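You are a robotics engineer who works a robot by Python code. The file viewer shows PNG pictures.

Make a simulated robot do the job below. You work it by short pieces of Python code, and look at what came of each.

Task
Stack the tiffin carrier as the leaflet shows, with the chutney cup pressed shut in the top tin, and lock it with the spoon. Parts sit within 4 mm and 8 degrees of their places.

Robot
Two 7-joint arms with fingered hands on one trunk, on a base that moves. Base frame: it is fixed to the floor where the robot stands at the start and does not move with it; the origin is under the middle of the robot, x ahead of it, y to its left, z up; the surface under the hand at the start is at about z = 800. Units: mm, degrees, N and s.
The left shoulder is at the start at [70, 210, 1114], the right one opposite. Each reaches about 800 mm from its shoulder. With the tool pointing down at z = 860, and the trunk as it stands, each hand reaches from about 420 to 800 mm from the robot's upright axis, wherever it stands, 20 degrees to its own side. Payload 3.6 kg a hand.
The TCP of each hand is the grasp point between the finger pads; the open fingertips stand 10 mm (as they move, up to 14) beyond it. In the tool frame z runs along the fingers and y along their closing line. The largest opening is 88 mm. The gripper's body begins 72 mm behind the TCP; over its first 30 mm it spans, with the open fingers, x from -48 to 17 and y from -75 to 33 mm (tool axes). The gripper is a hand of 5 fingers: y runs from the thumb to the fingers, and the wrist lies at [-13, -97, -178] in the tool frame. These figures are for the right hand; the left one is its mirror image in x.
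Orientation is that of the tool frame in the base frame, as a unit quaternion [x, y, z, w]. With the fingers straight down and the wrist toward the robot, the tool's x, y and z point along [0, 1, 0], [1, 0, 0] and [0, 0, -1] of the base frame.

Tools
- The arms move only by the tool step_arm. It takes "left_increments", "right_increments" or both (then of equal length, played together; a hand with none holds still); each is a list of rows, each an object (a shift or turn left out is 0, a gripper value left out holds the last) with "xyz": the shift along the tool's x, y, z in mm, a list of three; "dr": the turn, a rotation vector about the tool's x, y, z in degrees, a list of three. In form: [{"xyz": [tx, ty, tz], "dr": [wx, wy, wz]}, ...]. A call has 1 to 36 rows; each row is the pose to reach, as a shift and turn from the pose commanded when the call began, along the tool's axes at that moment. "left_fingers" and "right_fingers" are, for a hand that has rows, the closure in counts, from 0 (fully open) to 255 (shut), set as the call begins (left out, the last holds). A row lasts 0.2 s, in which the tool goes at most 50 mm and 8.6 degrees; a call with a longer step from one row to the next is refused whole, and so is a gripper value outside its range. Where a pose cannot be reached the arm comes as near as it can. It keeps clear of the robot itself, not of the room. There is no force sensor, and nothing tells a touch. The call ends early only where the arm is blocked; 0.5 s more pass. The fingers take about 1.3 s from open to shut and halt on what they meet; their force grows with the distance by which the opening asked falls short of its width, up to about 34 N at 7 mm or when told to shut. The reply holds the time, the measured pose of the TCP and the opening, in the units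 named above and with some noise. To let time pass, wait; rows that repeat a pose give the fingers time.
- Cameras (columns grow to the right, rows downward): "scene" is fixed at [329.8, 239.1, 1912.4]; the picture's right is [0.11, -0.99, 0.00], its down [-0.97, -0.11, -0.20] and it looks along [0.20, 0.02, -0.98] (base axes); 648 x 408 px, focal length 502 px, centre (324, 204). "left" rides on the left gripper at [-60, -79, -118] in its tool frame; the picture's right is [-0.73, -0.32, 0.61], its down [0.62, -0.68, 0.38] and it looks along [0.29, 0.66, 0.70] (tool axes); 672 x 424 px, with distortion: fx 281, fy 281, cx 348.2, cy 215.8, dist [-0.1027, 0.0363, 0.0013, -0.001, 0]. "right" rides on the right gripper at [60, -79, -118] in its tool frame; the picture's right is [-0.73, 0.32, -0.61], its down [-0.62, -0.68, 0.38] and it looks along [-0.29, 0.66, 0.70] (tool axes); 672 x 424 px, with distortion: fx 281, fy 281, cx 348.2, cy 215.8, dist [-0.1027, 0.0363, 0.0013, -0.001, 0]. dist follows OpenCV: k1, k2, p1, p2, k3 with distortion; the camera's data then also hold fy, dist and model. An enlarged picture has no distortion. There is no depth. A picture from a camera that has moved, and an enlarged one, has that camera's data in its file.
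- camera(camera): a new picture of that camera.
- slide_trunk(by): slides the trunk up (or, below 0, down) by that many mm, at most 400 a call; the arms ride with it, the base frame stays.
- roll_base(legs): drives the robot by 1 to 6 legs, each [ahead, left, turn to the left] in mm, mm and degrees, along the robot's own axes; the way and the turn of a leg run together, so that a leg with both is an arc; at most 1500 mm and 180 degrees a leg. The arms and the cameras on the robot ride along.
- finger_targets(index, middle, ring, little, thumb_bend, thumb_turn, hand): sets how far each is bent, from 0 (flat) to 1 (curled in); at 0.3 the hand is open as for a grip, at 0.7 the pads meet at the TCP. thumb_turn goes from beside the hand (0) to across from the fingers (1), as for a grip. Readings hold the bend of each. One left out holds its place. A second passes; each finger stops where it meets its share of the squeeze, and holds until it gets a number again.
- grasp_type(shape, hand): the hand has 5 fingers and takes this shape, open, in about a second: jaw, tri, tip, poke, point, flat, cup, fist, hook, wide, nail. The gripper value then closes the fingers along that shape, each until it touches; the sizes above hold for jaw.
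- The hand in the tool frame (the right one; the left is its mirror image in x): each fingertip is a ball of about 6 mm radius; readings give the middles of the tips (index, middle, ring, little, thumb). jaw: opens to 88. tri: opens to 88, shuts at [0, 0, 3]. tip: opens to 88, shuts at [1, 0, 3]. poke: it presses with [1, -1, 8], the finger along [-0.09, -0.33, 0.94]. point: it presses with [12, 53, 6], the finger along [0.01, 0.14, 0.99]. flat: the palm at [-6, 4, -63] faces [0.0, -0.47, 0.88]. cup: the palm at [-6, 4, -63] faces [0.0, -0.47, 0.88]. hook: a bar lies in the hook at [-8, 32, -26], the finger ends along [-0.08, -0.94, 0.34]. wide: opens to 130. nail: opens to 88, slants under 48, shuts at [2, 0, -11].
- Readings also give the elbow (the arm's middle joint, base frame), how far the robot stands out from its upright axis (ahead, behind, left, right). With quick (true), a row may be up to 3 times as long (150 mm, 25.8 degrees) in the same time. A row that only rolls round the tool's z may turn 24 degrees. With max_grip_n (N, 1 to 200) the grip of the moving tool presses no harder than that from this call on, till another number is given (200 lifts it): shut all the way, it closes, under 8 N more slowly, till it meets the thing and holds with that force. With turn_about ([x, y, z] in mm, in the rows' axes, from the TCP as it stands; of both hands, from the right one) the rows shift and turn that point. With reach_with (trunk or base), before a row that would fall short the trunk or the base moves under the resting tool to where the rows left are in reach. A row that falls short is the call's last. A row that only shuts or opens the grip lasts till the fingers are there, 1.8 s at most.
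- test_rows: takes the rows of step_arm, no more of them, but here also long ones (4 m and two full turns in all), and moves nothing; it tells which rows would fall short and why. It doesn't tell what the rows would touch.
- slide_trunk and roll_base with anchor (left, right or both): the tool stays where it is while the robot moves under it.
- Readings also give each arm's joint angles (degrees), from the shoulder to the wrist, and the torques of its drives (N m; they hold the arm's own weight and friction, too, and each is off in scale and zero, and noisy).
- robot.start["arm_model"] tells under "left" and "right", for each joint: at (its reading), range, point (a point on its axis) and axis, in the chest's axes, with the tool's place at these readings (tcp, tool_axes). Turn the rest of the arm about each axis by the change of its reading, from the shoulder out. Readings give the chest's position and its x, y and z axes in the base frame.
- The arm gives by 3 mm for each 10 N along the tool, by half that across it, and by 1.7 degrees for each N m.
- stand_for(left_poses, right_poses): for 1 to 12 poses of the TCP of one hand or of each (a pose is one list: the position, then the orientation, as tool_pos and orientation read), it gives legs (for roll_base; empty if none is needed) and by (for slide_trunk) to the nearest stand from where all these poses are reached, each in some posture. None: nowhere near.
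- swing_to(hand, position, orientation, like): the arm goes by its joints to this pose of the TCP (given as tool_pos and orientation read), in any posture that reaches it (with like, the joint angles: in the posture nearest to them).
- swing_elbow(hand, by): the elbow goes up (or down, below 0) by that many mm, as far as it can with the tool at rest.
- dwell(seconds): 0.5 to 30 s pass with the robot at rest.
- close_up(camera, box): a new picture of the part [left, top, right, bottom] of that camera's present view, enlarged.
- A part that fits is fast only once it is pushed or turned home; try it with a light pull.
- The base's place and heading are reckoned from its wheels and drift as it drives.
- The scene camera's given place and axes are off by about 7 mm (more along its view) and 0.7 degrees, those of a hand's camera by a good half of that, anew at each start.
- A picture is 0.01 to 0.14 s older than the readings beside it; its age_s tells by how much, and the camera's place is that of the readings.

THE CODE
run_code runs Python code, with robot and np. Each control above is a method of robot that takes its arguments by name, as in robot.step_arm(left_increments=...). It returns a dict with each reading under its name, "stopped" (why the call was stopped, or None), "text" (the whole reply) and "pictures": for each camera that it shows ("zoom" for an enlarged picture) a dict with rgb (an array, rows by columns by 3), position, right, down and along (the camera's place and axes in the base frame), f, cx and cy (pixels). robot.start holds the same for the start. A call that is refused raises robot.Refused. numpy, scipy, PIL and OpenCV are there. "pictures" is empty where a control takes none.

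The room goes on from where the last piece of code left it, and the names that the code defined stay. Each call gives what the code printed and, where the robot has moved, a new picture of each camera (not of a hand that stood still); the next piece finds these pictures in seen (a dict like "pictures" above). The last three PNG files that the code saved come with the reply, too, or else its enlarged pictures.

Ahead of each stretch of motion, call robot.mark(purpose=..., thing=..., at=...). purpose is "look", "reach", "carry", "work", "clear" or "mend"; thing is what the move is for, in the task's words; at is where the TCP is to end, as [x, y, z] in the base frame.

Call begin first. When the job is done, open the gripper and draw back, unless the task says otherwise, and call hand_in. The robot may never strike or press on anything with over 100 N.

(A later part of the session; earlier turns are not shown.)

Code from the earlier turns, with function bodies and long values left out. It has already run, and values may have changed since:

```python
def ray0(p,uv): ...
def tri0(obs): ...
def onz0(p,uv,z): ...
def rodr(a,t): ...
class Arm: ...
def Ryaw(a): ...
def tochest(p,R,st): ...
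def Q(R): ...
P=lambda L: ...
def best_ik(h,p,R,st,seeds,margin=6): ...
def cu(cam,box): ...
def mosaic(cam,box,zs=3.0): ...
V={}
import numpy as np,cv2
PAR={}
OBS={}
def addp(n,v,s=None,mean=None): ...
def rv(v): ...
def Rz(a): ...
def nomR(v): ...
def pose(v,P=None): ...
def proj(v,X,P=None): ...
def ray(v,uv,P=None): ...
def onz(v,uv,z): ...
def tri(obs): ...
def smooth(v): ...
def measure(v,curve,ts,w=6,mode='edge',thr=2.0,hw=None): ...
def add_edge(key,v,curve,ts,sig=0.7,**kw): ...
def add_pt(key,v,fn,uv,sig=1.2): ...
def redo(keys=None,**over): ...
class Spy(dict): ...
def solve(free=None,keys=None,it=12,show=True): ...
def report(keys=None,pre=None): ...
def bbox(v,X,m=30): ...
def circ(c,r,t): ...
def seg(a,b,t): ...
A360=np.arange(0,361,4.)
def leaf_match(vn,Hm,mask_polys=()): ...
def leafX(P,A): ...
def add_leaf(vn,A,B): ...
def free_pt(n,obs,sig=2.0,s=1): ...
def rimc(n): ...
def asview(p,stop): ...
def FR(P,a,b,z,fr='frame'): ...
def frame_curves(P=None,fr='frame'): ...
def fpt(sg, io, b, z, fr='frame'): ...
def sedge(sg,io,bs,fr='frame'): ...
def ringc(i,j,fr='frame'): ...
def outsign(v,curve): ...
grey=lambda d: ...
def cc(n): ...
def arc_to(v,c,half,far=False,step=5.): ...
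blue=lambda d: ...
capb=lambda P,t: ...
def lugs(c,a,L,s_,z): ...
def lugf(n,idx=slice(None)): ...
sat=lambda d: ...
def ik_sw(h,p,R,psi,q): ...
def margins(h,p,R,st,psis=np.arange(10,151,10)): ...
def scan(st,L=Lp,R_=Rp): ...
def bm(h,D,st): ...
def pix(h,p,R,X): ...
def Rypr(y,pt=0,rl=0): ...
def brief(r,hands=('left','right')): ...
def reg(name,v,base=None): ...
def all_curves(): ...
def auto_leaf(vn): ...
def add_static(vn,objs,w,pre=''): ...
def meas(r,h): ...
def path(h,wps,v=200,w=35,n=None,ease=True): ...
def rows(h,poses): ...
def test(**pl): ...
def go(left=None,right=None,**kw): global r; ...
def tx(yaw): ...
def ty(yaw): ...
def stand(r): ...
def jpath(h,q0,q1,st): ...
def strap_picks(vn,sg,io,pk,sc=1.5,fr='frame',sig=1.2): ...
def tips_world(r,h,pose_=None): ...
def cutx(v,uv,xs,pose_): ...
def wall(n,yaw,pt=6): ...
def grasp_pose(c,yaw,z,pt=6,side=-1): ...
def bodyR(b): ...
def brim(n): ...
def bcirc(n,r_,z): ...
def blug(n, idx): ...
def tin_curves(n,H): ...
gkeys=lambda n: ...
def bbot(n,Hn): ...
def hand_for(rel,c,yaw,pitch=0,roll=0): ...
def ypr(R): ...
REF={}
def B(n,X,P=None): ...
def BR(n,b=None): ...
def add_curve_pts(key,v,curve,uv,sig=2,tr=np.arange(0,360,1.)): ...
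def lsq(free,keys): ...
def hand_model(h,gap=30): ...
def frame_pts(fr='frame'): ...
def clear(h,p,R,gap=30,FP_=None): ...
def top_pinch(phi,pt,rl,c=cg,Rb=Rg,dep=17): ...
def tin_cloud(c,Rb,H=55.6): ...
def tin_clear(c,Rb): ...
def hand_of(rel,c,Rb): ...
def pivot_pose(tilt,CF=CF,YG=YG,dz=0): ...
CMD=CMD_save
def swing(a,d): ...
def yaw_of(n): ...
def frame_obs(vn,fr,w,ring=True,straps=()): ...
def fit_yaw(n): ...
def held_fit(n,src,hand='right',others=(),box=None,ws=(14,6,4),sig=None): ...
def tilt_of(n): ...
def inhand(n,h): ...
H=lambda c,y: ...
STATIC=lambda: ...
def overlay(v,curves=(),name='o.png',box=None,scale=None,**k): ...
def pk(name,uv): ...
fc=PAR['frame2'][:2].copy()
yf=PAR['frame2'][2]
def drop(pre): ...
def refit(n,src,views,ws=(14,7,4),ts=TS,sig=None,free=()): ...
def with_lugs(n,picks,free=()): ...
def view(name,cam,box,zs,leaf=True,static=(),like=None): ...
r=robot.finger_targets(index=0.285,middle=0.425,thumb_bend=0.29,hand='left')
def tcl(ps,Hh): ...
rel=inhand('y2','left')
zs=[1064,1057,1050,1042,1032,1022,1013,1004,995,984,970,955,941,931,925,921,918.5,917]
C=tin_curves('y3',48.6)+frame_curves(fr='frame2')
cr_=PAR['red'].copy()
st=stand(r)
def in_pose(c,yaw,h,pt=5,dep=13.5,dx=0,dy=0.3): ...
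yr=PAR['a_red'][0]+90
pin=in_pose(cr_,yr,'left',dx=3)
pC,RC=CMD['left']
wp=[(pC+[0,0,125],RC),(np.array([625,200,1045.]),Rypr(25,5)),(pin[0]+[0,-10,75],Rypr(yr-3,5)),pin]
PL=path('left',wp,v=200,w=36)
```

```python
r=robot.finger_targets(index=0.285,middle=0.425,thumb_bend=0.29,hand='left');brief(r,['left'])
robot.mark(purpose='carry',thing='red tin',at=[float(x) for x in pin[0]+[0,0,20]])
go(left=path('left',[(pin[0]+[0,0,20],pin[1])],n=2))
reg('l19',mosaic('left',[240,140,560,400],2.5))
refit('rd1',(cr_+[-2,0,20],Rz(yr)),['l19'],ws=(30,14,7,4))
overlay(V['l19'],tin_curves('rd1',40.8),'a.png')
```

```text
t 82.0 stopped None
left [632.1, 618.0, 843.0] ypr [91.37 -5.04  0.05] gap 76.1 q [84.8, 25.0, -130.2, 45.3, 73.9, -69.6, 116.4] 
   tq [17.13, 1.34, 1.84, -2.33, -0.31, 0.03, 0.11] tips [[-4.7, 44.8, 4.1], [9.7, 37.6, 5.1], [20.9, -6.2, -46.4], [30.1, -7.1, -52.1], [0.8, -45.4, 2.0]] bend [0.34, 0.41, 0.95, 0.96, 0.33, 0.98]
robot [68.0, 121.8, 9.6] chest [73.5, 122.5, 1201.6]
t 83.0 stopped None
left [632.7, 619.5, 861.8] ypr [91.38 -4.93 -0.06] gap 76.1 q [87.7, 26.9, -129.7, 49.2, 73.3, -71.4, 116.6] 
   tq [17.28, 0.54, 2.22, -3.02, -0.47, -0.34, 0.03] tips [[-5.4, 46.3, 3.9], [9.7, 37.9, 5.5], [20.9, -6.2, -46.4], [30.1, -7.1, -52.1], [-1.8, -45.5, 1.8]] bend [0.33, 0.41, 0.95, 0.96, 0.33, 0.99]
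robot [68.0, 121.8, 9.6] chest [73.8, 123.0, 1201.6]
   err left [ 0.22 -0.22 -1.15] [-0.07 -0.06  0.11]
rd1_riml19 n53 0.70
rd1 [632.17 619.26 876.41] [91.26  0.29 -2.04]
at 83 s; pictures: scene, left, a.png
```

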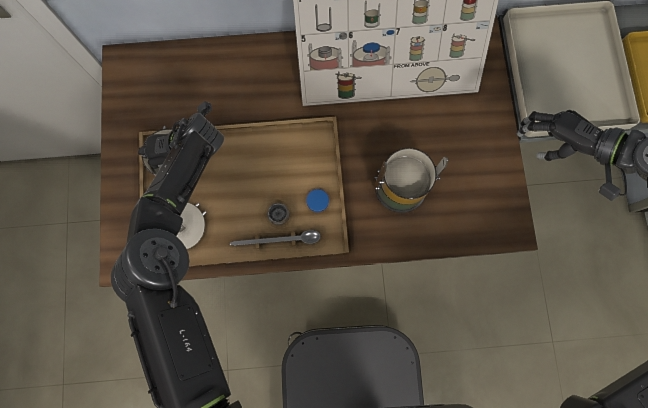

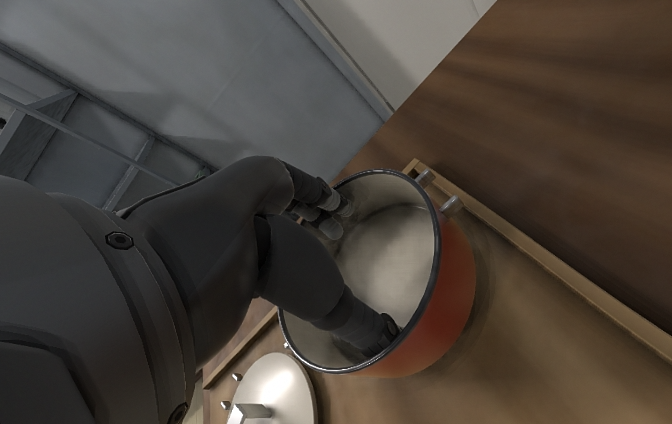

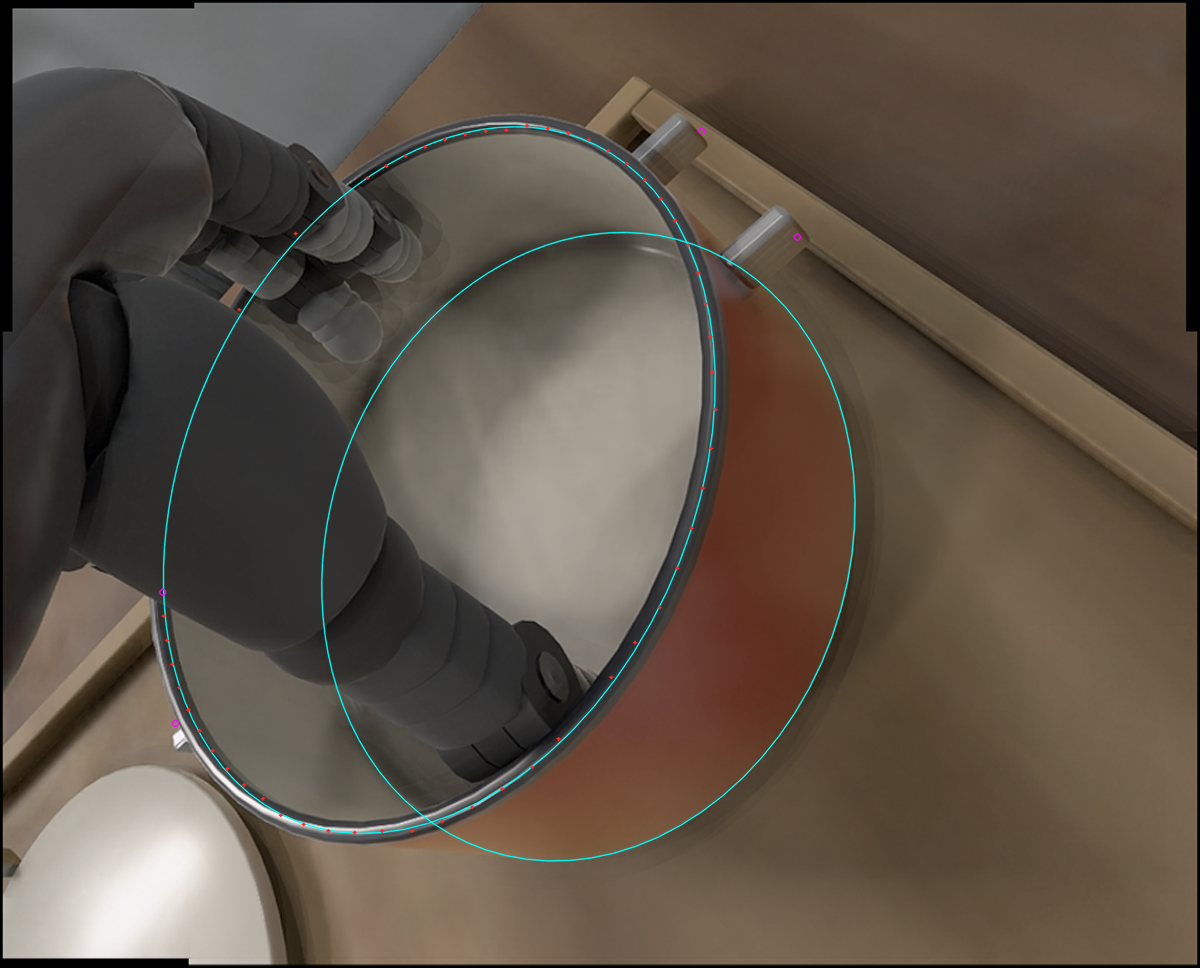

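```python
with_lugs('rd1',[('a.png',[0,1],[(682,115),(777,208)])])
rel=inhand('rd1','left');fc=PAR['frame2'][:2].copy();yf=PAR['frame2'][2];FP=frame_pts('frame2')
PL=path('left',[H([632,590,930],90),H([632,235,1068],27),H([*fc,1062],yf)],v=150,w=26)
print(tcl(PL,40.8));t=test(left=PL+[H([*fc,z],yf) for z in(1000,960)])
if 'every row' in t['text']:
    robot.mark(purpose='carry',thing='red tin',at=[float(x) for x in PL[-1][0]])
    go(left=PL)
    view('r20','right',[60,0,440,320],3.2,static=['cap'],like='r16');view('l20','left',[240,0,600,400],2.6)
    pC,RC=CMD['left'];refit('rd2',(pC+RC@rel[0],RC@rel[1]),['l20','r20'],ws=(25,12,6,4),free=['n_l20','n_r20'])
    C=tin_curves('rd2',40.8)+frame_curves(fr='frame2')
    overlay(V['r20'],C,'a.png',bbox(V['r20'],C,40));overlay(V['l20'],C,'b.png',bbox(V['l20'],C,40))
```

```text
rd1_riml19 n52 0.77; rd1_lug0 n4 1.99
rd1 [632.18 619.19 876.5 ] [95.93  0.37 -2.08] []
[[398.0, 840.0], [384.1, 863.0], [363.9, 883.0], [338.5, 896.0], [310.9, 906.0], [283.3, 917.0], [255.8, 928.0], [228.3, 938.0], [200.7, 949.0], [173.2, 960.0], [145.6, 971.0], [118.1, 981.0], [90.6, 992.0], [64.3, 1003.0], [41.2, 1012.0], [20.8, 1017.0], [16.6, 1017.0], [15.3, 1016.0], [14.0, 1014.0], [13.2, 1013.0], [15.0, 1013.0]]
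every row is in reach
left fingertips at the last pose, as now bent (base frame): [[676.0, 97.0, 946.0], [667.0, 112.0, 945.0], [618.0, 116.0, 992.0], [616.0, 125.0, 999.0], [586.0, 92.0, 940.0]]
t 87.7 stopped None
left [630.6, 97.3, 1047.7] ypr [ 5.02 -4.97  2.22] gap 76.3 q [109.3, -2.2, -109.5, 85.3, 67.3, -69.6, 90.7] 
   tq [14.8, 2.4, 4.76, -2.39, -0.59, -0.08, 0.13] tips [[-5.7, 46.6, 4.2], [9.7, 37.9, 5.5], [20.9, -6.2, -46.4], [30.1, -7.1, -52.1], [-1.8, -45.5, 1.8]] bend [0.33, 0.41, 0.95, 0.96, 0.33, 0.99]
robot [68.0, 121.8, 9.6] chest [74.3, 120.6, 1203.1]
   err left [ 0.49 -0.88 -0.75] [0.08 0.24 0.09]
leaf r20 75
leaf r20 76
r20 [ 0.09 -0.29 -0.22 -0.1  -0.06  0.02]
cap_r20 n27 0.22; capb_r20 n12 0.03; leaf_r20 n152 0.06
leaf l20 65
leaf l20 68
l20 [-0.01  0.12  0.36 -0.02 -0.06  0.03]
leaf_l20 n136 0.05
rd2_riml20 n52 0.51; rd2_rimr20 n57 0.40
rd2 [ 629.8    97.83 1061.55] [ 9.8  -0.17 -0.54]
at 88 s; pictures: scene, left, a.png, b.png
```

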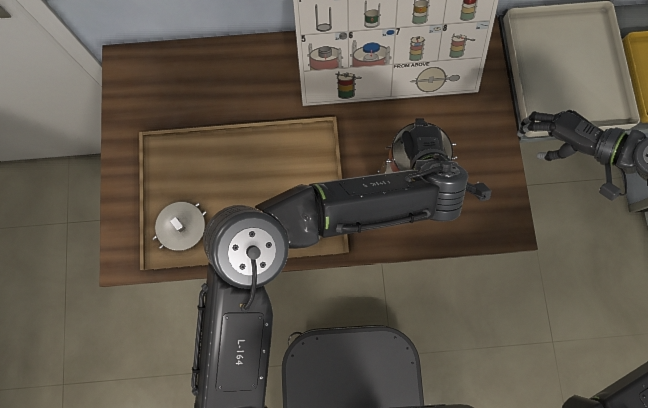

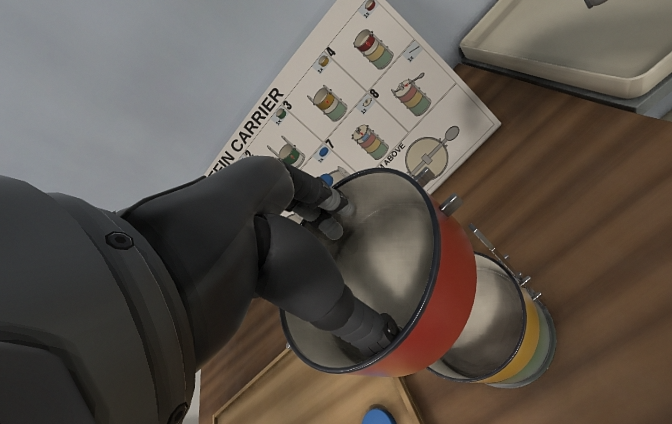

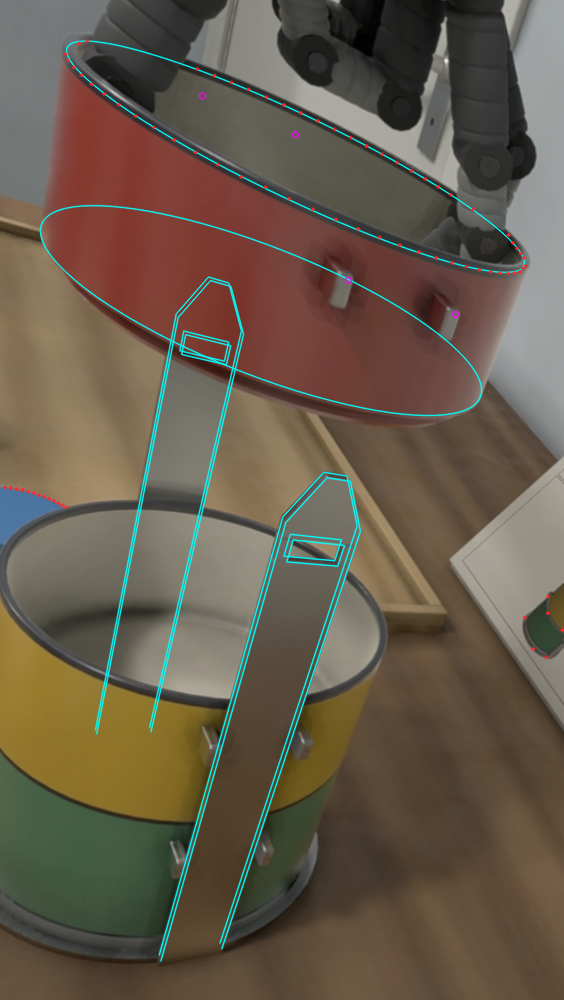

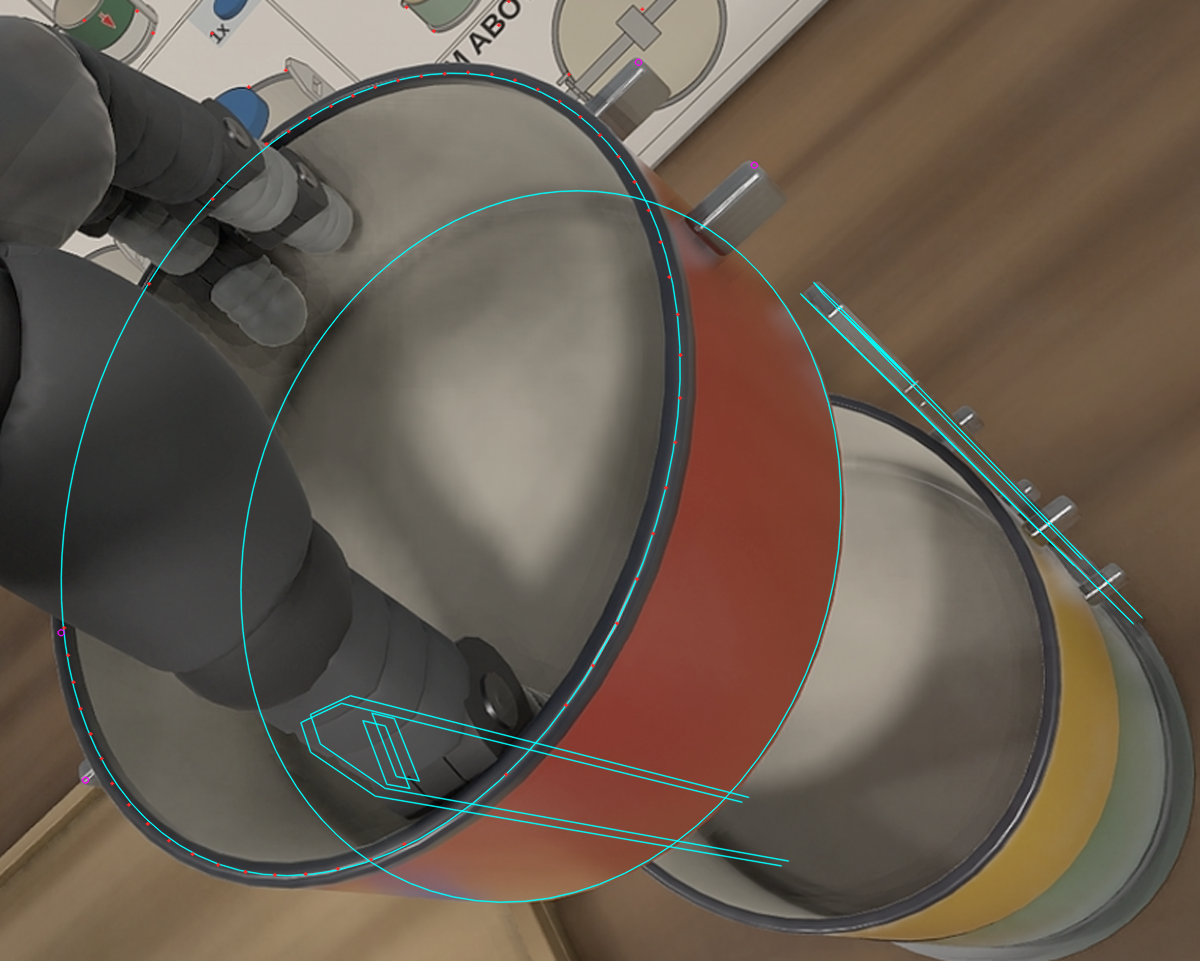

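```python
rel=inhand('rd2','left')
zs=[1056,1049,1042,1033,1023,1013,1004,995,986,978,972,967.5,964.5,962.8]
PL=[H([*fc,z],yf) for z in zs];print([clear('left',*p,gap=75)[0] for p in PL])
robot.mark(purpose='carry',thing='red tin',at=[float(x) for x in PL[-1][0]])
go(left=PL)
view('r21','right',[60,60,440,320],3.2,static=[],like='r20');view('l21','left',[240,0,600,400],2.6)
pC,RC=CMD['left'];refit('rd3',(pC+RC@rel[0],RC@rel[1]),['l21','r21'],ws=(15,6,4),free=['n_l21','n_r21'])
C=tin_curves('rd3',40.8)+frame_curves(fr='frame2')
overlay(V['r21'],[],'a.png',bbox(V['r21'],C,40),pts=False);overlay(V['l21'],C,'b.png')
```

```text
[65, 62, 58, 51, 43, 35, 29, 25, 22, 19, 19, 17, 15, 15]
t 90.7 stopped None
left [630.1, 96.8, 950.8] ypr [ 5.16 -4.91  2.78] gap 76.3 q [89.6, -1.5, -104.3, 82.9, 47.7, -74.7, 90.6] 
   tq [14.96, 0.26, 4.68, -0.83, -0.72, 0.11, 0.11] tips [[-5.7, 45.5, 2.7], [9.7, 37.9, 5.5], [20.9, -6.2, -46.4], [30.1, -7.1, -52.1], [-1.8, -45.5, 1.8]] bend [0.33, 0.4, 0.95, 0.96, 0.33, 0.99]
robot [68.0, 121.8, 9.6] chest [74.3, 121.3, 1200.3]
   err left [ 0.29 -1.6   1.1 ] [0.13 0.08 0.28]
leaf r21 77
leaf r21 78
r21 [ 0.22 -0.13 -0.22 -0.08 -0.03 -0.  ]
leaf_r21 n156 0.06
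leaf l21 70
leaf l21 71
l21 [ 0.22  0.31 -0.55 -0.05  0.04  0.06]
leaf_l21 n142 0.07
rd3_riml21 n52 0.35; rd3_rimr21 n50 1.08
rd3 [629.1   97.99 964.09] [ 9.8  -0.08 -0.54]
at 91 s; pictures: scene, left, a.png, b.png
```

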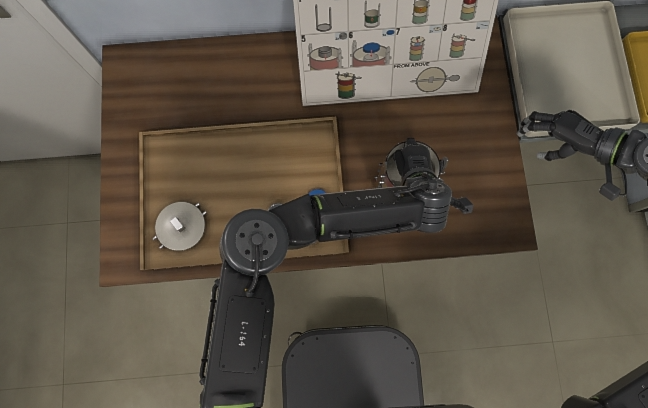

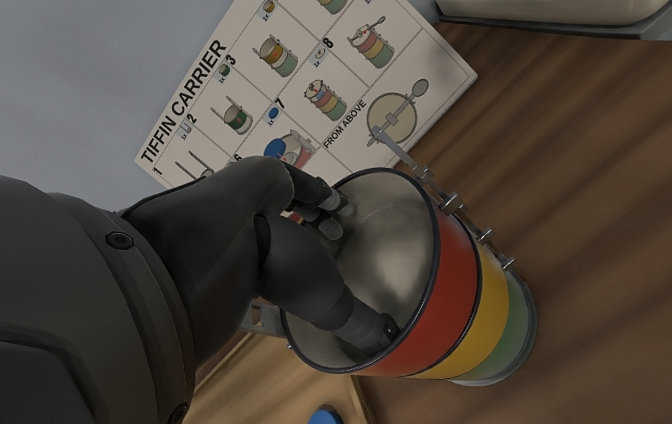

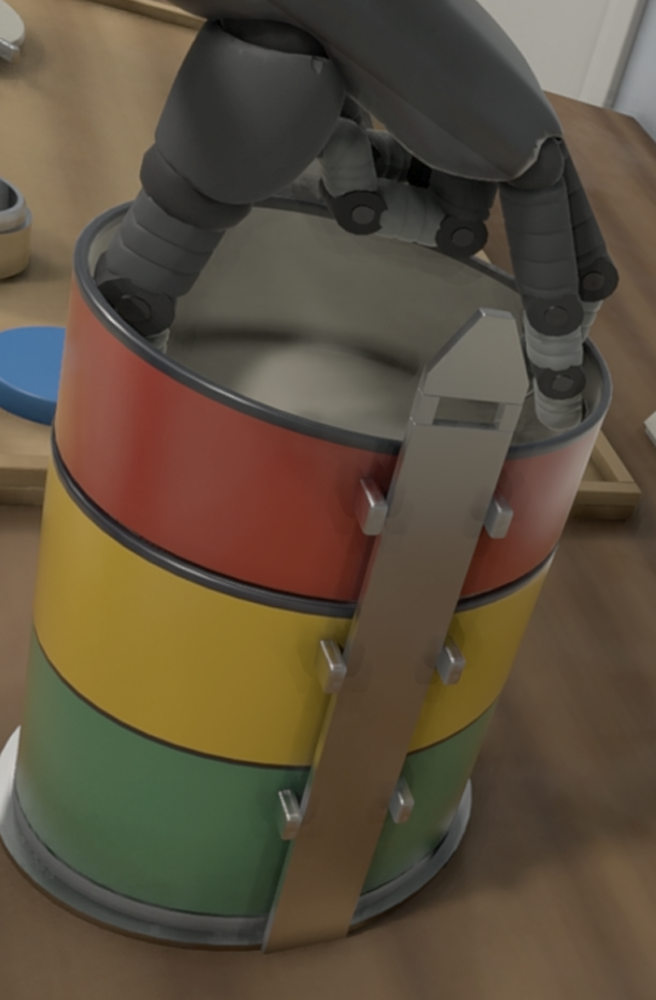

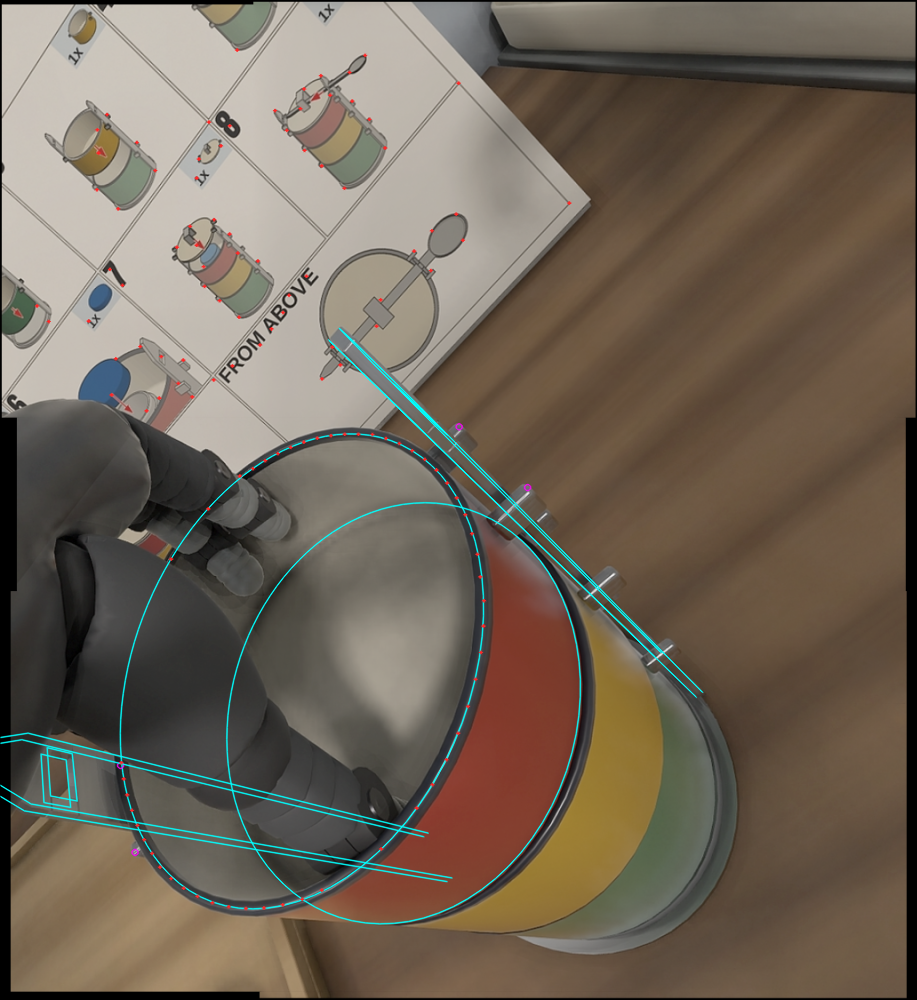

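```python
robot.mark(purpose='clear',thing='red tin',at=[628,110,1030])
go(left=[CMD['left']],left_fingers=115)
pC,RC=CMD['left'];cu_=PAR['cup'].copy();YC=10
PL=path('left',[(pC+[0,0,85],RC),(np.array([590,215,1040.]),Rypr(8,3)),(np.r_[cu_[:2],885],Ryaw(YC))],v=190)
print([clear('left',*p,gap=50)[0] for p in PL])
t=test(left=PL+[(np.r_[cu_[:2],822],Ryaw(YC)),(np.r_[cu_[:2],900],Ryaw(YC)),(np.r_[fc,1050],Ryaw(YC)),(np.r_[fc,935],Ryaw(YC))])
if 'every row' in t['text']:
    robot.mark(purpose='reach',thing='chutney cup',at=[float(cu_[0]),float(cu_[1]),823])
    go(left=PL)
    r=robot.grasp_type(shape='tip',hand='left');brief(r,['left'])
    view('l22','left',[300,0,672,424],2.8,static=['cap']);view('r22','right',[40,40,440,320],3.5,static=[],like='r21')
    refit('rd4','rd3',['r22'],sig=[3,3,3,1,1,.3])
    overlay(V['l22'],[cc('cup')(PAR,A360),cc('cap')(PAR,A360)]+list(tips_world(r,'left')),'a.png');overlay(V['r22'],[],'b.png',bbox(V['r22'],C,40),pts=False)
```

```text
t 91.4 stopped None
left [630.5, 98.5, 949.8] ypr [ 5.16 -4.91  2.78] gap 53.0 q [89.5, -1.3, -104.4, 83.0, 47.6, -74.5, 90.6] 
   tq [14.46, 0.93, 4.44, -0.18, -0.54, 0.07, 0.09] tips [[-6.9, 31.1, 3.9], [7.8, 29.7, 2.9], [20.9, -6.2, -46.4], [30.1, -7.1, -52.1], [0.2, -32.8, 2.8]] bend [0.46, 0.48, 0.95, 0.96, 0.45, 0.99]
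robot [68.0, 121.8, 9.6] chest [74.4, 121.3, 1200.4]
   err left [0.69 0.1  0.1 ] [0.13 0.08 0.28]
[21, 36, 42, 33, 33, 50, 72, 97, 121, 145, 159, 173, 182]
every row is in reach
left fingertips at the last pose, as now bent (base frame): [[661.0, 96.0, 931.0], [658.0, 110.0, 932.0], [620.0, 118.0, 981.0], [617.0, 126.0, 987.0], [597.0, 92.0, 932.0]]
t 94.6 stopped None
left [534.2, 367.5, 884.8] ypr [ 9.82 -0.06 -0.25] gap 46.5 q [96.1, 45.5, -124.7, 118.2, 35.5, -58.2, 97.0] 
   tq [11.76, 0.66, 4.23, 0.04, -0.44, 0.01, 0.03] tips [[-7.6, 30.2, 3.7], [7.0, 30.0, 4.3], [20.9, -6.2, -46.4], [31.2, -6.7, -50.2], [0.2, -31.6, 1.9]] bend [0.48, 0.48, 0.95, 0.96, 0.5, 1.0]
robot [68.0, 121.8, 9.6] chest [72.1, 122.3, 1199.6]
   err left [ 1.48  0.39 -0.2 ] [-0.24 -0.1  -0.18]
t 95.5 stopped None
left [534.4, 367.3, 884.8] ypr [ 9.82  0.01 -0.16] gap 77.5 q [96.1, 45.4, -124.7, 118.2, 35.5, -58.3, 97.0] 
   tq [12.32, -0.04, 4.21, 0.31, -0.36, -0.03, 0.06] tips [[-0.6, 49.2, 2.3], [8.0, -2.7, -38.6], [20.9, -6.2, -46.4], [31.2, -6.7, -50.2], [0.2, -50.5, 1.5]] bend [0.31, 0.92, 0.95, 0.96, 0.34, 0.98]
robot [68.0, 121.8, 9.6] chest [72.2, 122.0, 1199.6]
leaf l22 8
leaf l22 9
l22 [ 0.65  0.68  0.08  0.   -0.08  0.07]
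cap_l22 n33 0.05; capb_l22 n27 0.05; leaf_l22 n18 0.13
leaf r22 78
leaf r22 79
r22 [ 0.19 -0.09 -0.25 -0.08 -0.03  0.01]
leaf_r22 n158 0.05
rd4_rimr22 n67 0.91
rd4 [629.06  97.91 963.26] [ 9.8  -0.24  0.04]
at 99 s; pictures: scene, left, a.png, b.png
```

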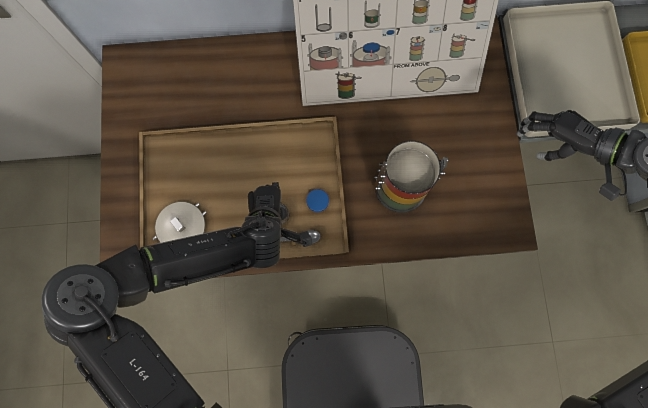

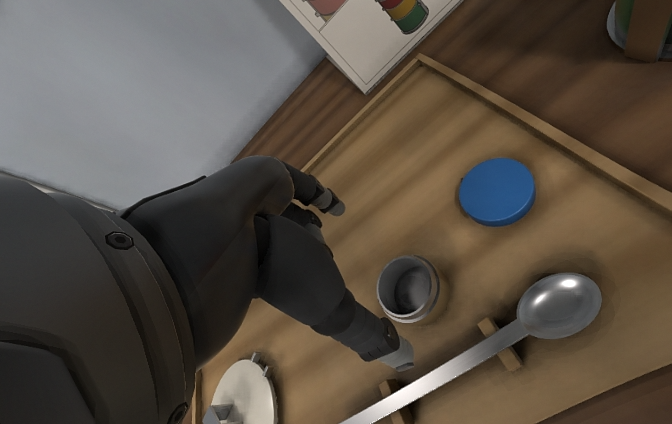

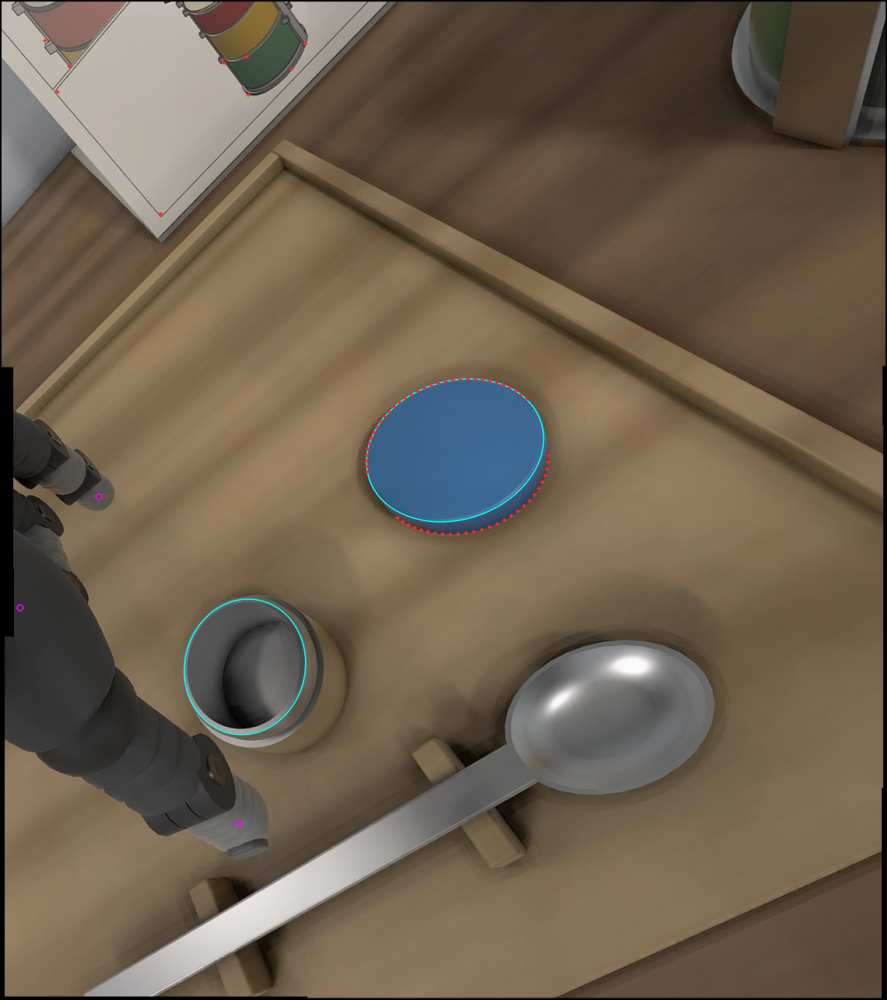

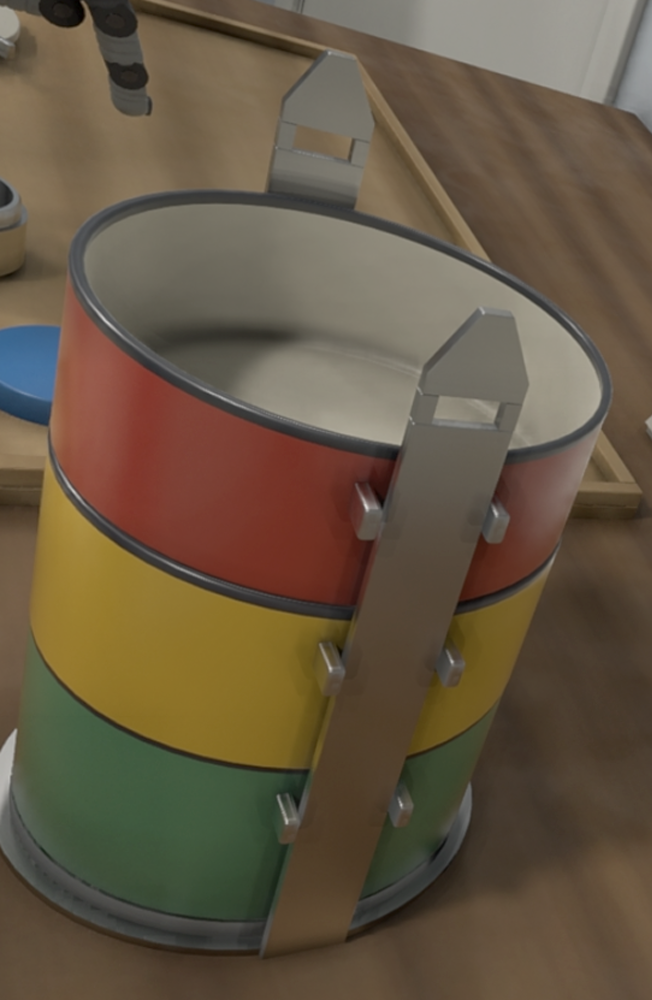

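```python
V['l22c']=asview(cu('left',[360,245,460,335]),'l22');V['l22s']=asview(mosaic('left',[330,255,620,424],4),'l22')
V['s22']=asview(cu('scene',[365,130,465,200]),'s0')
cupc=lambda i,j:(lambda P,t:circ([P['cup'][0],P['cup'][1],P['cups'][i]],P['cups'][j],t))
PAR['cups'][2:]=[808,23.9]
v=V['l22c']
for w in(6,3):
    add_edge('cup_l22c',v,cc('cup'),arc_to(v,PAR['cup'],80,True),mode=grey,w=w,thr=1)
    add_edge('cups_l22c',v,cupc(0,1),arc_to(v,PAR['cup'],60),mode=grey,w=w,thr=1)
    solve(keys=[k for k in OBS if not k.startswith(('g','y','rd'))],show=['cup','cups','cap','capb','n_l22'])
overlay(v,[cc('cup')(PAR,A360),cupc(0,1)(PAR,A360),cupc(2,3)(PAR,A360)],'a.png')
overlay(V['l22s'],[],'b.png',grid=100)
c=PAR['rd4'][:3]
overlay(V['s22'],[circ(c,53.6,A360),circ(c-[0,0,46],49,A360)],'c.png')
```

```text
cap [574.71 283.69 818.4   25.2 ] +- [0.33 0.3  0.78 0.04]
cup [532.47 366.89 835.75  20.93] +- [0.34 0.32 0.81 0.04]
capb [808.14  25.4 ] +- [0.78 0.04]
cups [829.33  23.95 805.    24.  ] +- [   0.83    0.06 1000.   1000.  ]
n_l22 [ 0.48  0.81  0.08 -0.05 -0.06  0.05] +- [0.26 0.31 0.29 0.06 0.04 0.04]
cap [574.71 283.69 818.4   25.2 ] +- [0.33 0.3  0.78 0.04]
cup [532.48 366.89 835.75  20.93] +- [0.34 0.32 0.81 0.04]
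capb [808.14  25.4 ] +- [0.78 0.04]
cups [829.32  23.95 805.    24.  ] +- [   0.83    0.06 1000.   1000.  ]
n_l22 [ 0.48  0.81  0.08 -0.05 -0.06  0.05] +- [0.26 0.31 0.29 0.06 0.04 0.04]
at 101 s; pictures: a.png, b.png, c.png
```

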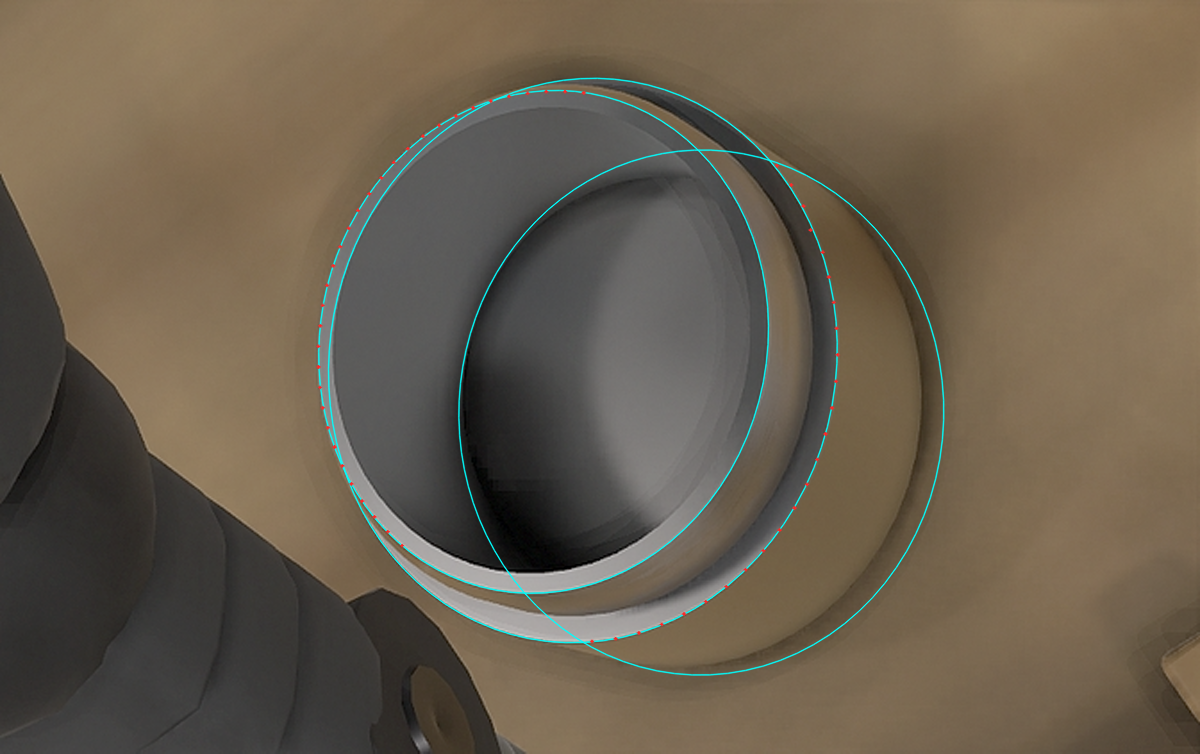

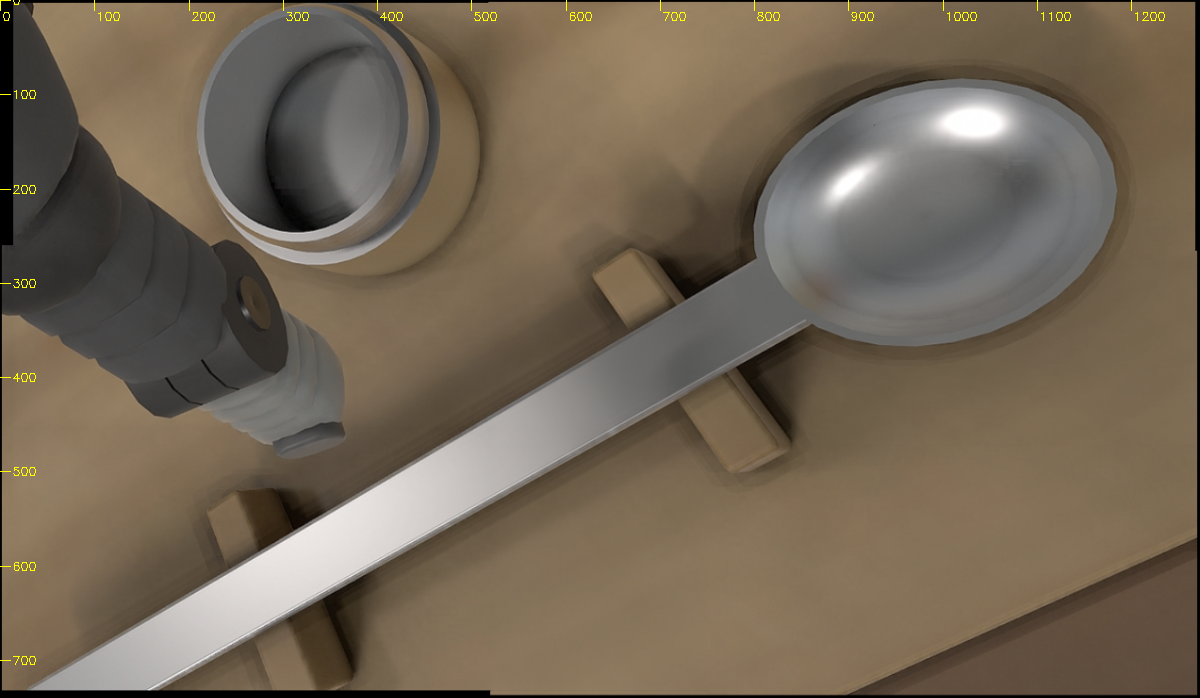

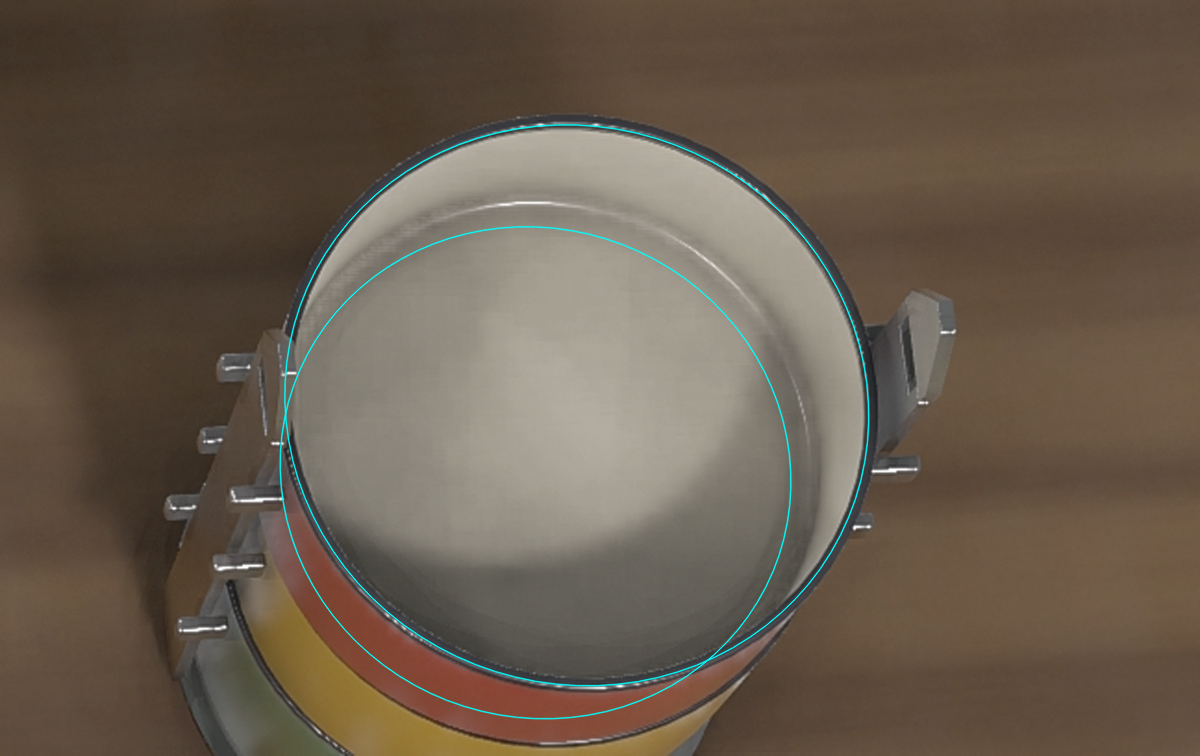

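```python
cu_=PAR['cup'].copy();pg=np.r_[cu_[:2],826]+0.3*tx(YC)+0.4*ty(YC)-[0.7,0.2,0]
robot.mark(purpose='reach',thing='chutney cup',at=[float(x) for x in pg])
go(left=path('left',[(pg,Ryaw(YC))],v=70),left_fingers=80)
reg('l23',mosaic('left',[280,160,460,340],3.5))
overlay(V['l23'],[cc('cup')(PAR,A360),cupc(0,1)(PAR,A360)]+list(tips_world(r,'left')),'a.png')
```

```text
t 103.1 stopped None
left [531.2, 366.5, 825.7] ypr [ 9.82  0.01 -0.16] gap 61.7 q [86.5, 43.0, -124.4, 112.1, 26.8, -56.1, 100.9] 
   tq [11.93, 0.52, 4.21, 0.51, -0.43, -0.1, 0.11] tips [[0.7, 36.6, 2.8], [7.7, -3.5, -38.6], [20.9, -6.2, -46.4], [30.8, -7.1, -51.4], [0.6, -37.3, 3.0]] bend [0.42, 0.93, 0.95, 0.97, 0.41, 0.99]
robot [68.0, 121.8, 9.6] chest [72.2, 122.0, 1199.6]
   err left [-0.92 -0.55 -0.3 ] [-0.16 -0.01 -0.18]
at 103 s; pictures: scene, left, a.png
```

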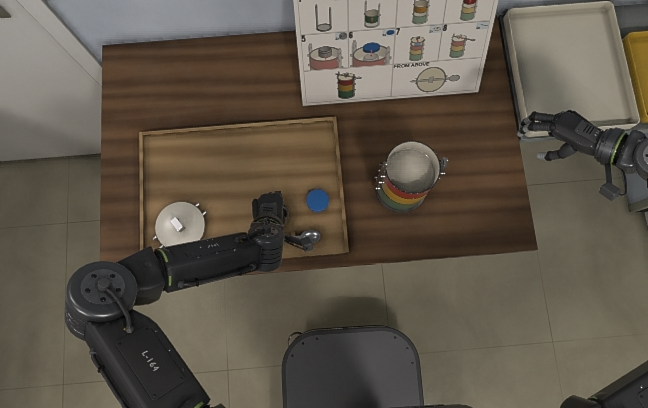

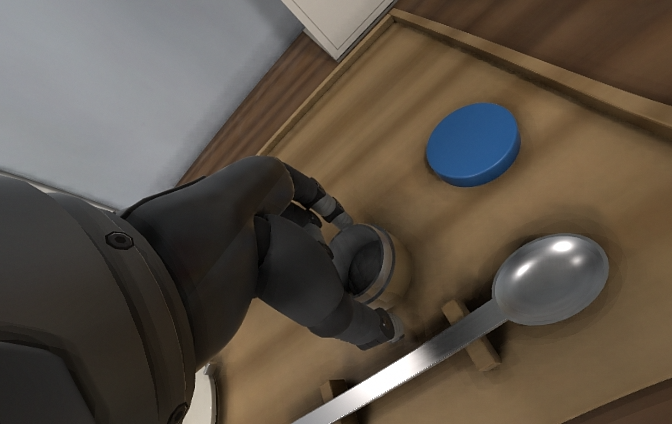

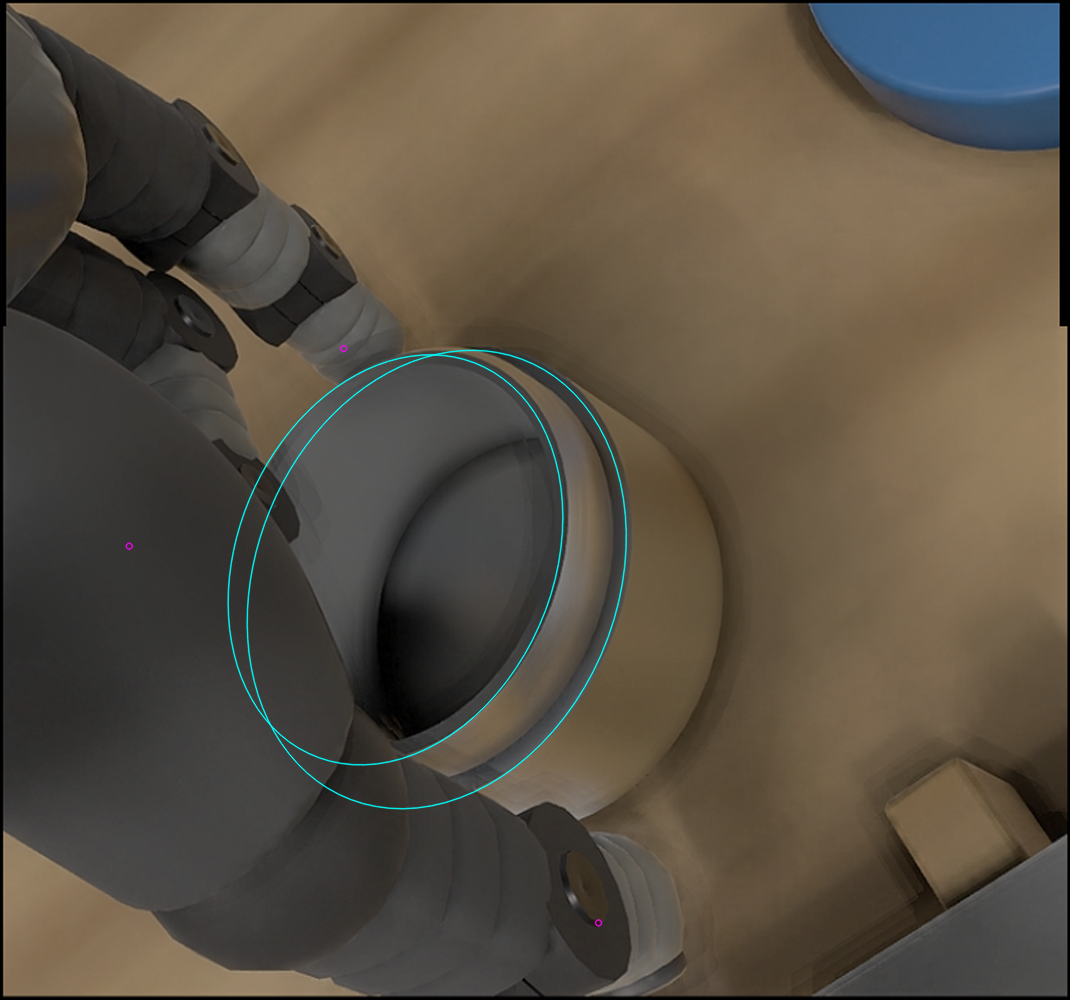

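```python
go(left=[CMD['left']],left_fingers=255,max_grip_n=9)
robot.mark(purpose='carry',thing='chutney cup',at=[float(x) for x in pg+[0,0,20]])
go(left=path('left',[(pg+[0,0,20],Ryaw(YC))],n=2))
view('l24','left',[280,60,560,340],3.5,static=['cap'],leaf=False)
# cup body frame: origin at the centre of the neck's top
def cupfit(n,src,views,ws=(12,6,3),sig=None):
    drop(n+'_');REF[n]=src[1].copy();addp(n,[*src[0],0,0,0],sig or [4,4,4,4,4,.1])
    for w in ws:
        for vn,a1,a2 in views:
            add_edge(n+'_top'+vn,V[vn],bcirc(n,20.93,0),a1,mode='edge',w=w,thr=1.5) if len(a1) else None
            add_edge(n+'_sh'+vn,V[vn],bcirc(n,23.95,-6.43),a2,mode=grey,w=w,thr=1) if len(a2) else None
        solve([n],gkeys(n),show=False)
    report(gkeys(n));print(n,PAR[n][:3],tilt_of(n))
def cup_curves(n): return [bcirc(n,20.93,0)(PAR,A360),bcirc(n,23.95,-6.43)(PAR,A360),bcirc(n,23.95,-25.5)(PAR,A360)]
REF['cp1']=Rz(YC);addp('cp1',[*(cu_[:3]+[0,0,20]),0,0,0])
overlay(V['l24'],cup_curves('cp1'),'a.png',bbox(V['l24'],cup_curves('cp1'),70))
```

```text
t 104.6 stopped None
left [531.4, 366.2, 825.4] ypr [ 9.82  0.01 -0.16] gap 42.9 q [86.5, 43.0, -124.4, 112.1, 26.7, -56.1, 101.0] 
   tq [12.19, 0.98, 3.99, 0.74, -0.39, -0.06, 0.08] tips [[-0.6, 24.1, 2.8], [7.4, -2.9, -42.5], [20.1, -5.5, -49.6], [30.1, -7.3, -53.9], [-0.1, -31.6, 2.7]] bend [0.53, 0.95, 0.97, 0.98, 0.47, 1.0]
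robot [68.0, 121.8, 9.6] chest [72.2, 122.1, 1199.6]
   err left [-0.72 -0.85 -0.6 ] [-0.16 -0.01 -0.18]
t 105.5 stopped None
left [531.8, 366.8, 845.4] ypr [ 9.82  0.01 -0.16] gap 41.2 q [89.5, 43.9, -124.8, 114.5, 29.0, -56.9, 100.1] 
   tq [12.89, 0.19, 4.34, 0.71, -0.33, -0.11, 0.03] tips [[-0.6, 24.1, 2.8], [7.8, -1.8, -47.9], [21.3, -6.0, -54.2], [32.1, -4.0, -58.2], [-0.1, -31.6, 2.7]] bend [0.53, 1.0, 1.0, 1.0, 0.49, 1.0]
robot [68.0, 121.8, 9.6] chest [72.3, 122.0, 1201.4]
   err left [-0.32 -0.25 -0.6 ] [-0.16 -0.01 -0.18]
l24 [-0.13  0.85 -1.66  0.06  0.1   0.03]
cap_l24 n33 0.07; capb_l24 n27 0.11
at 105 s; pictures: scene, left, a.png
```

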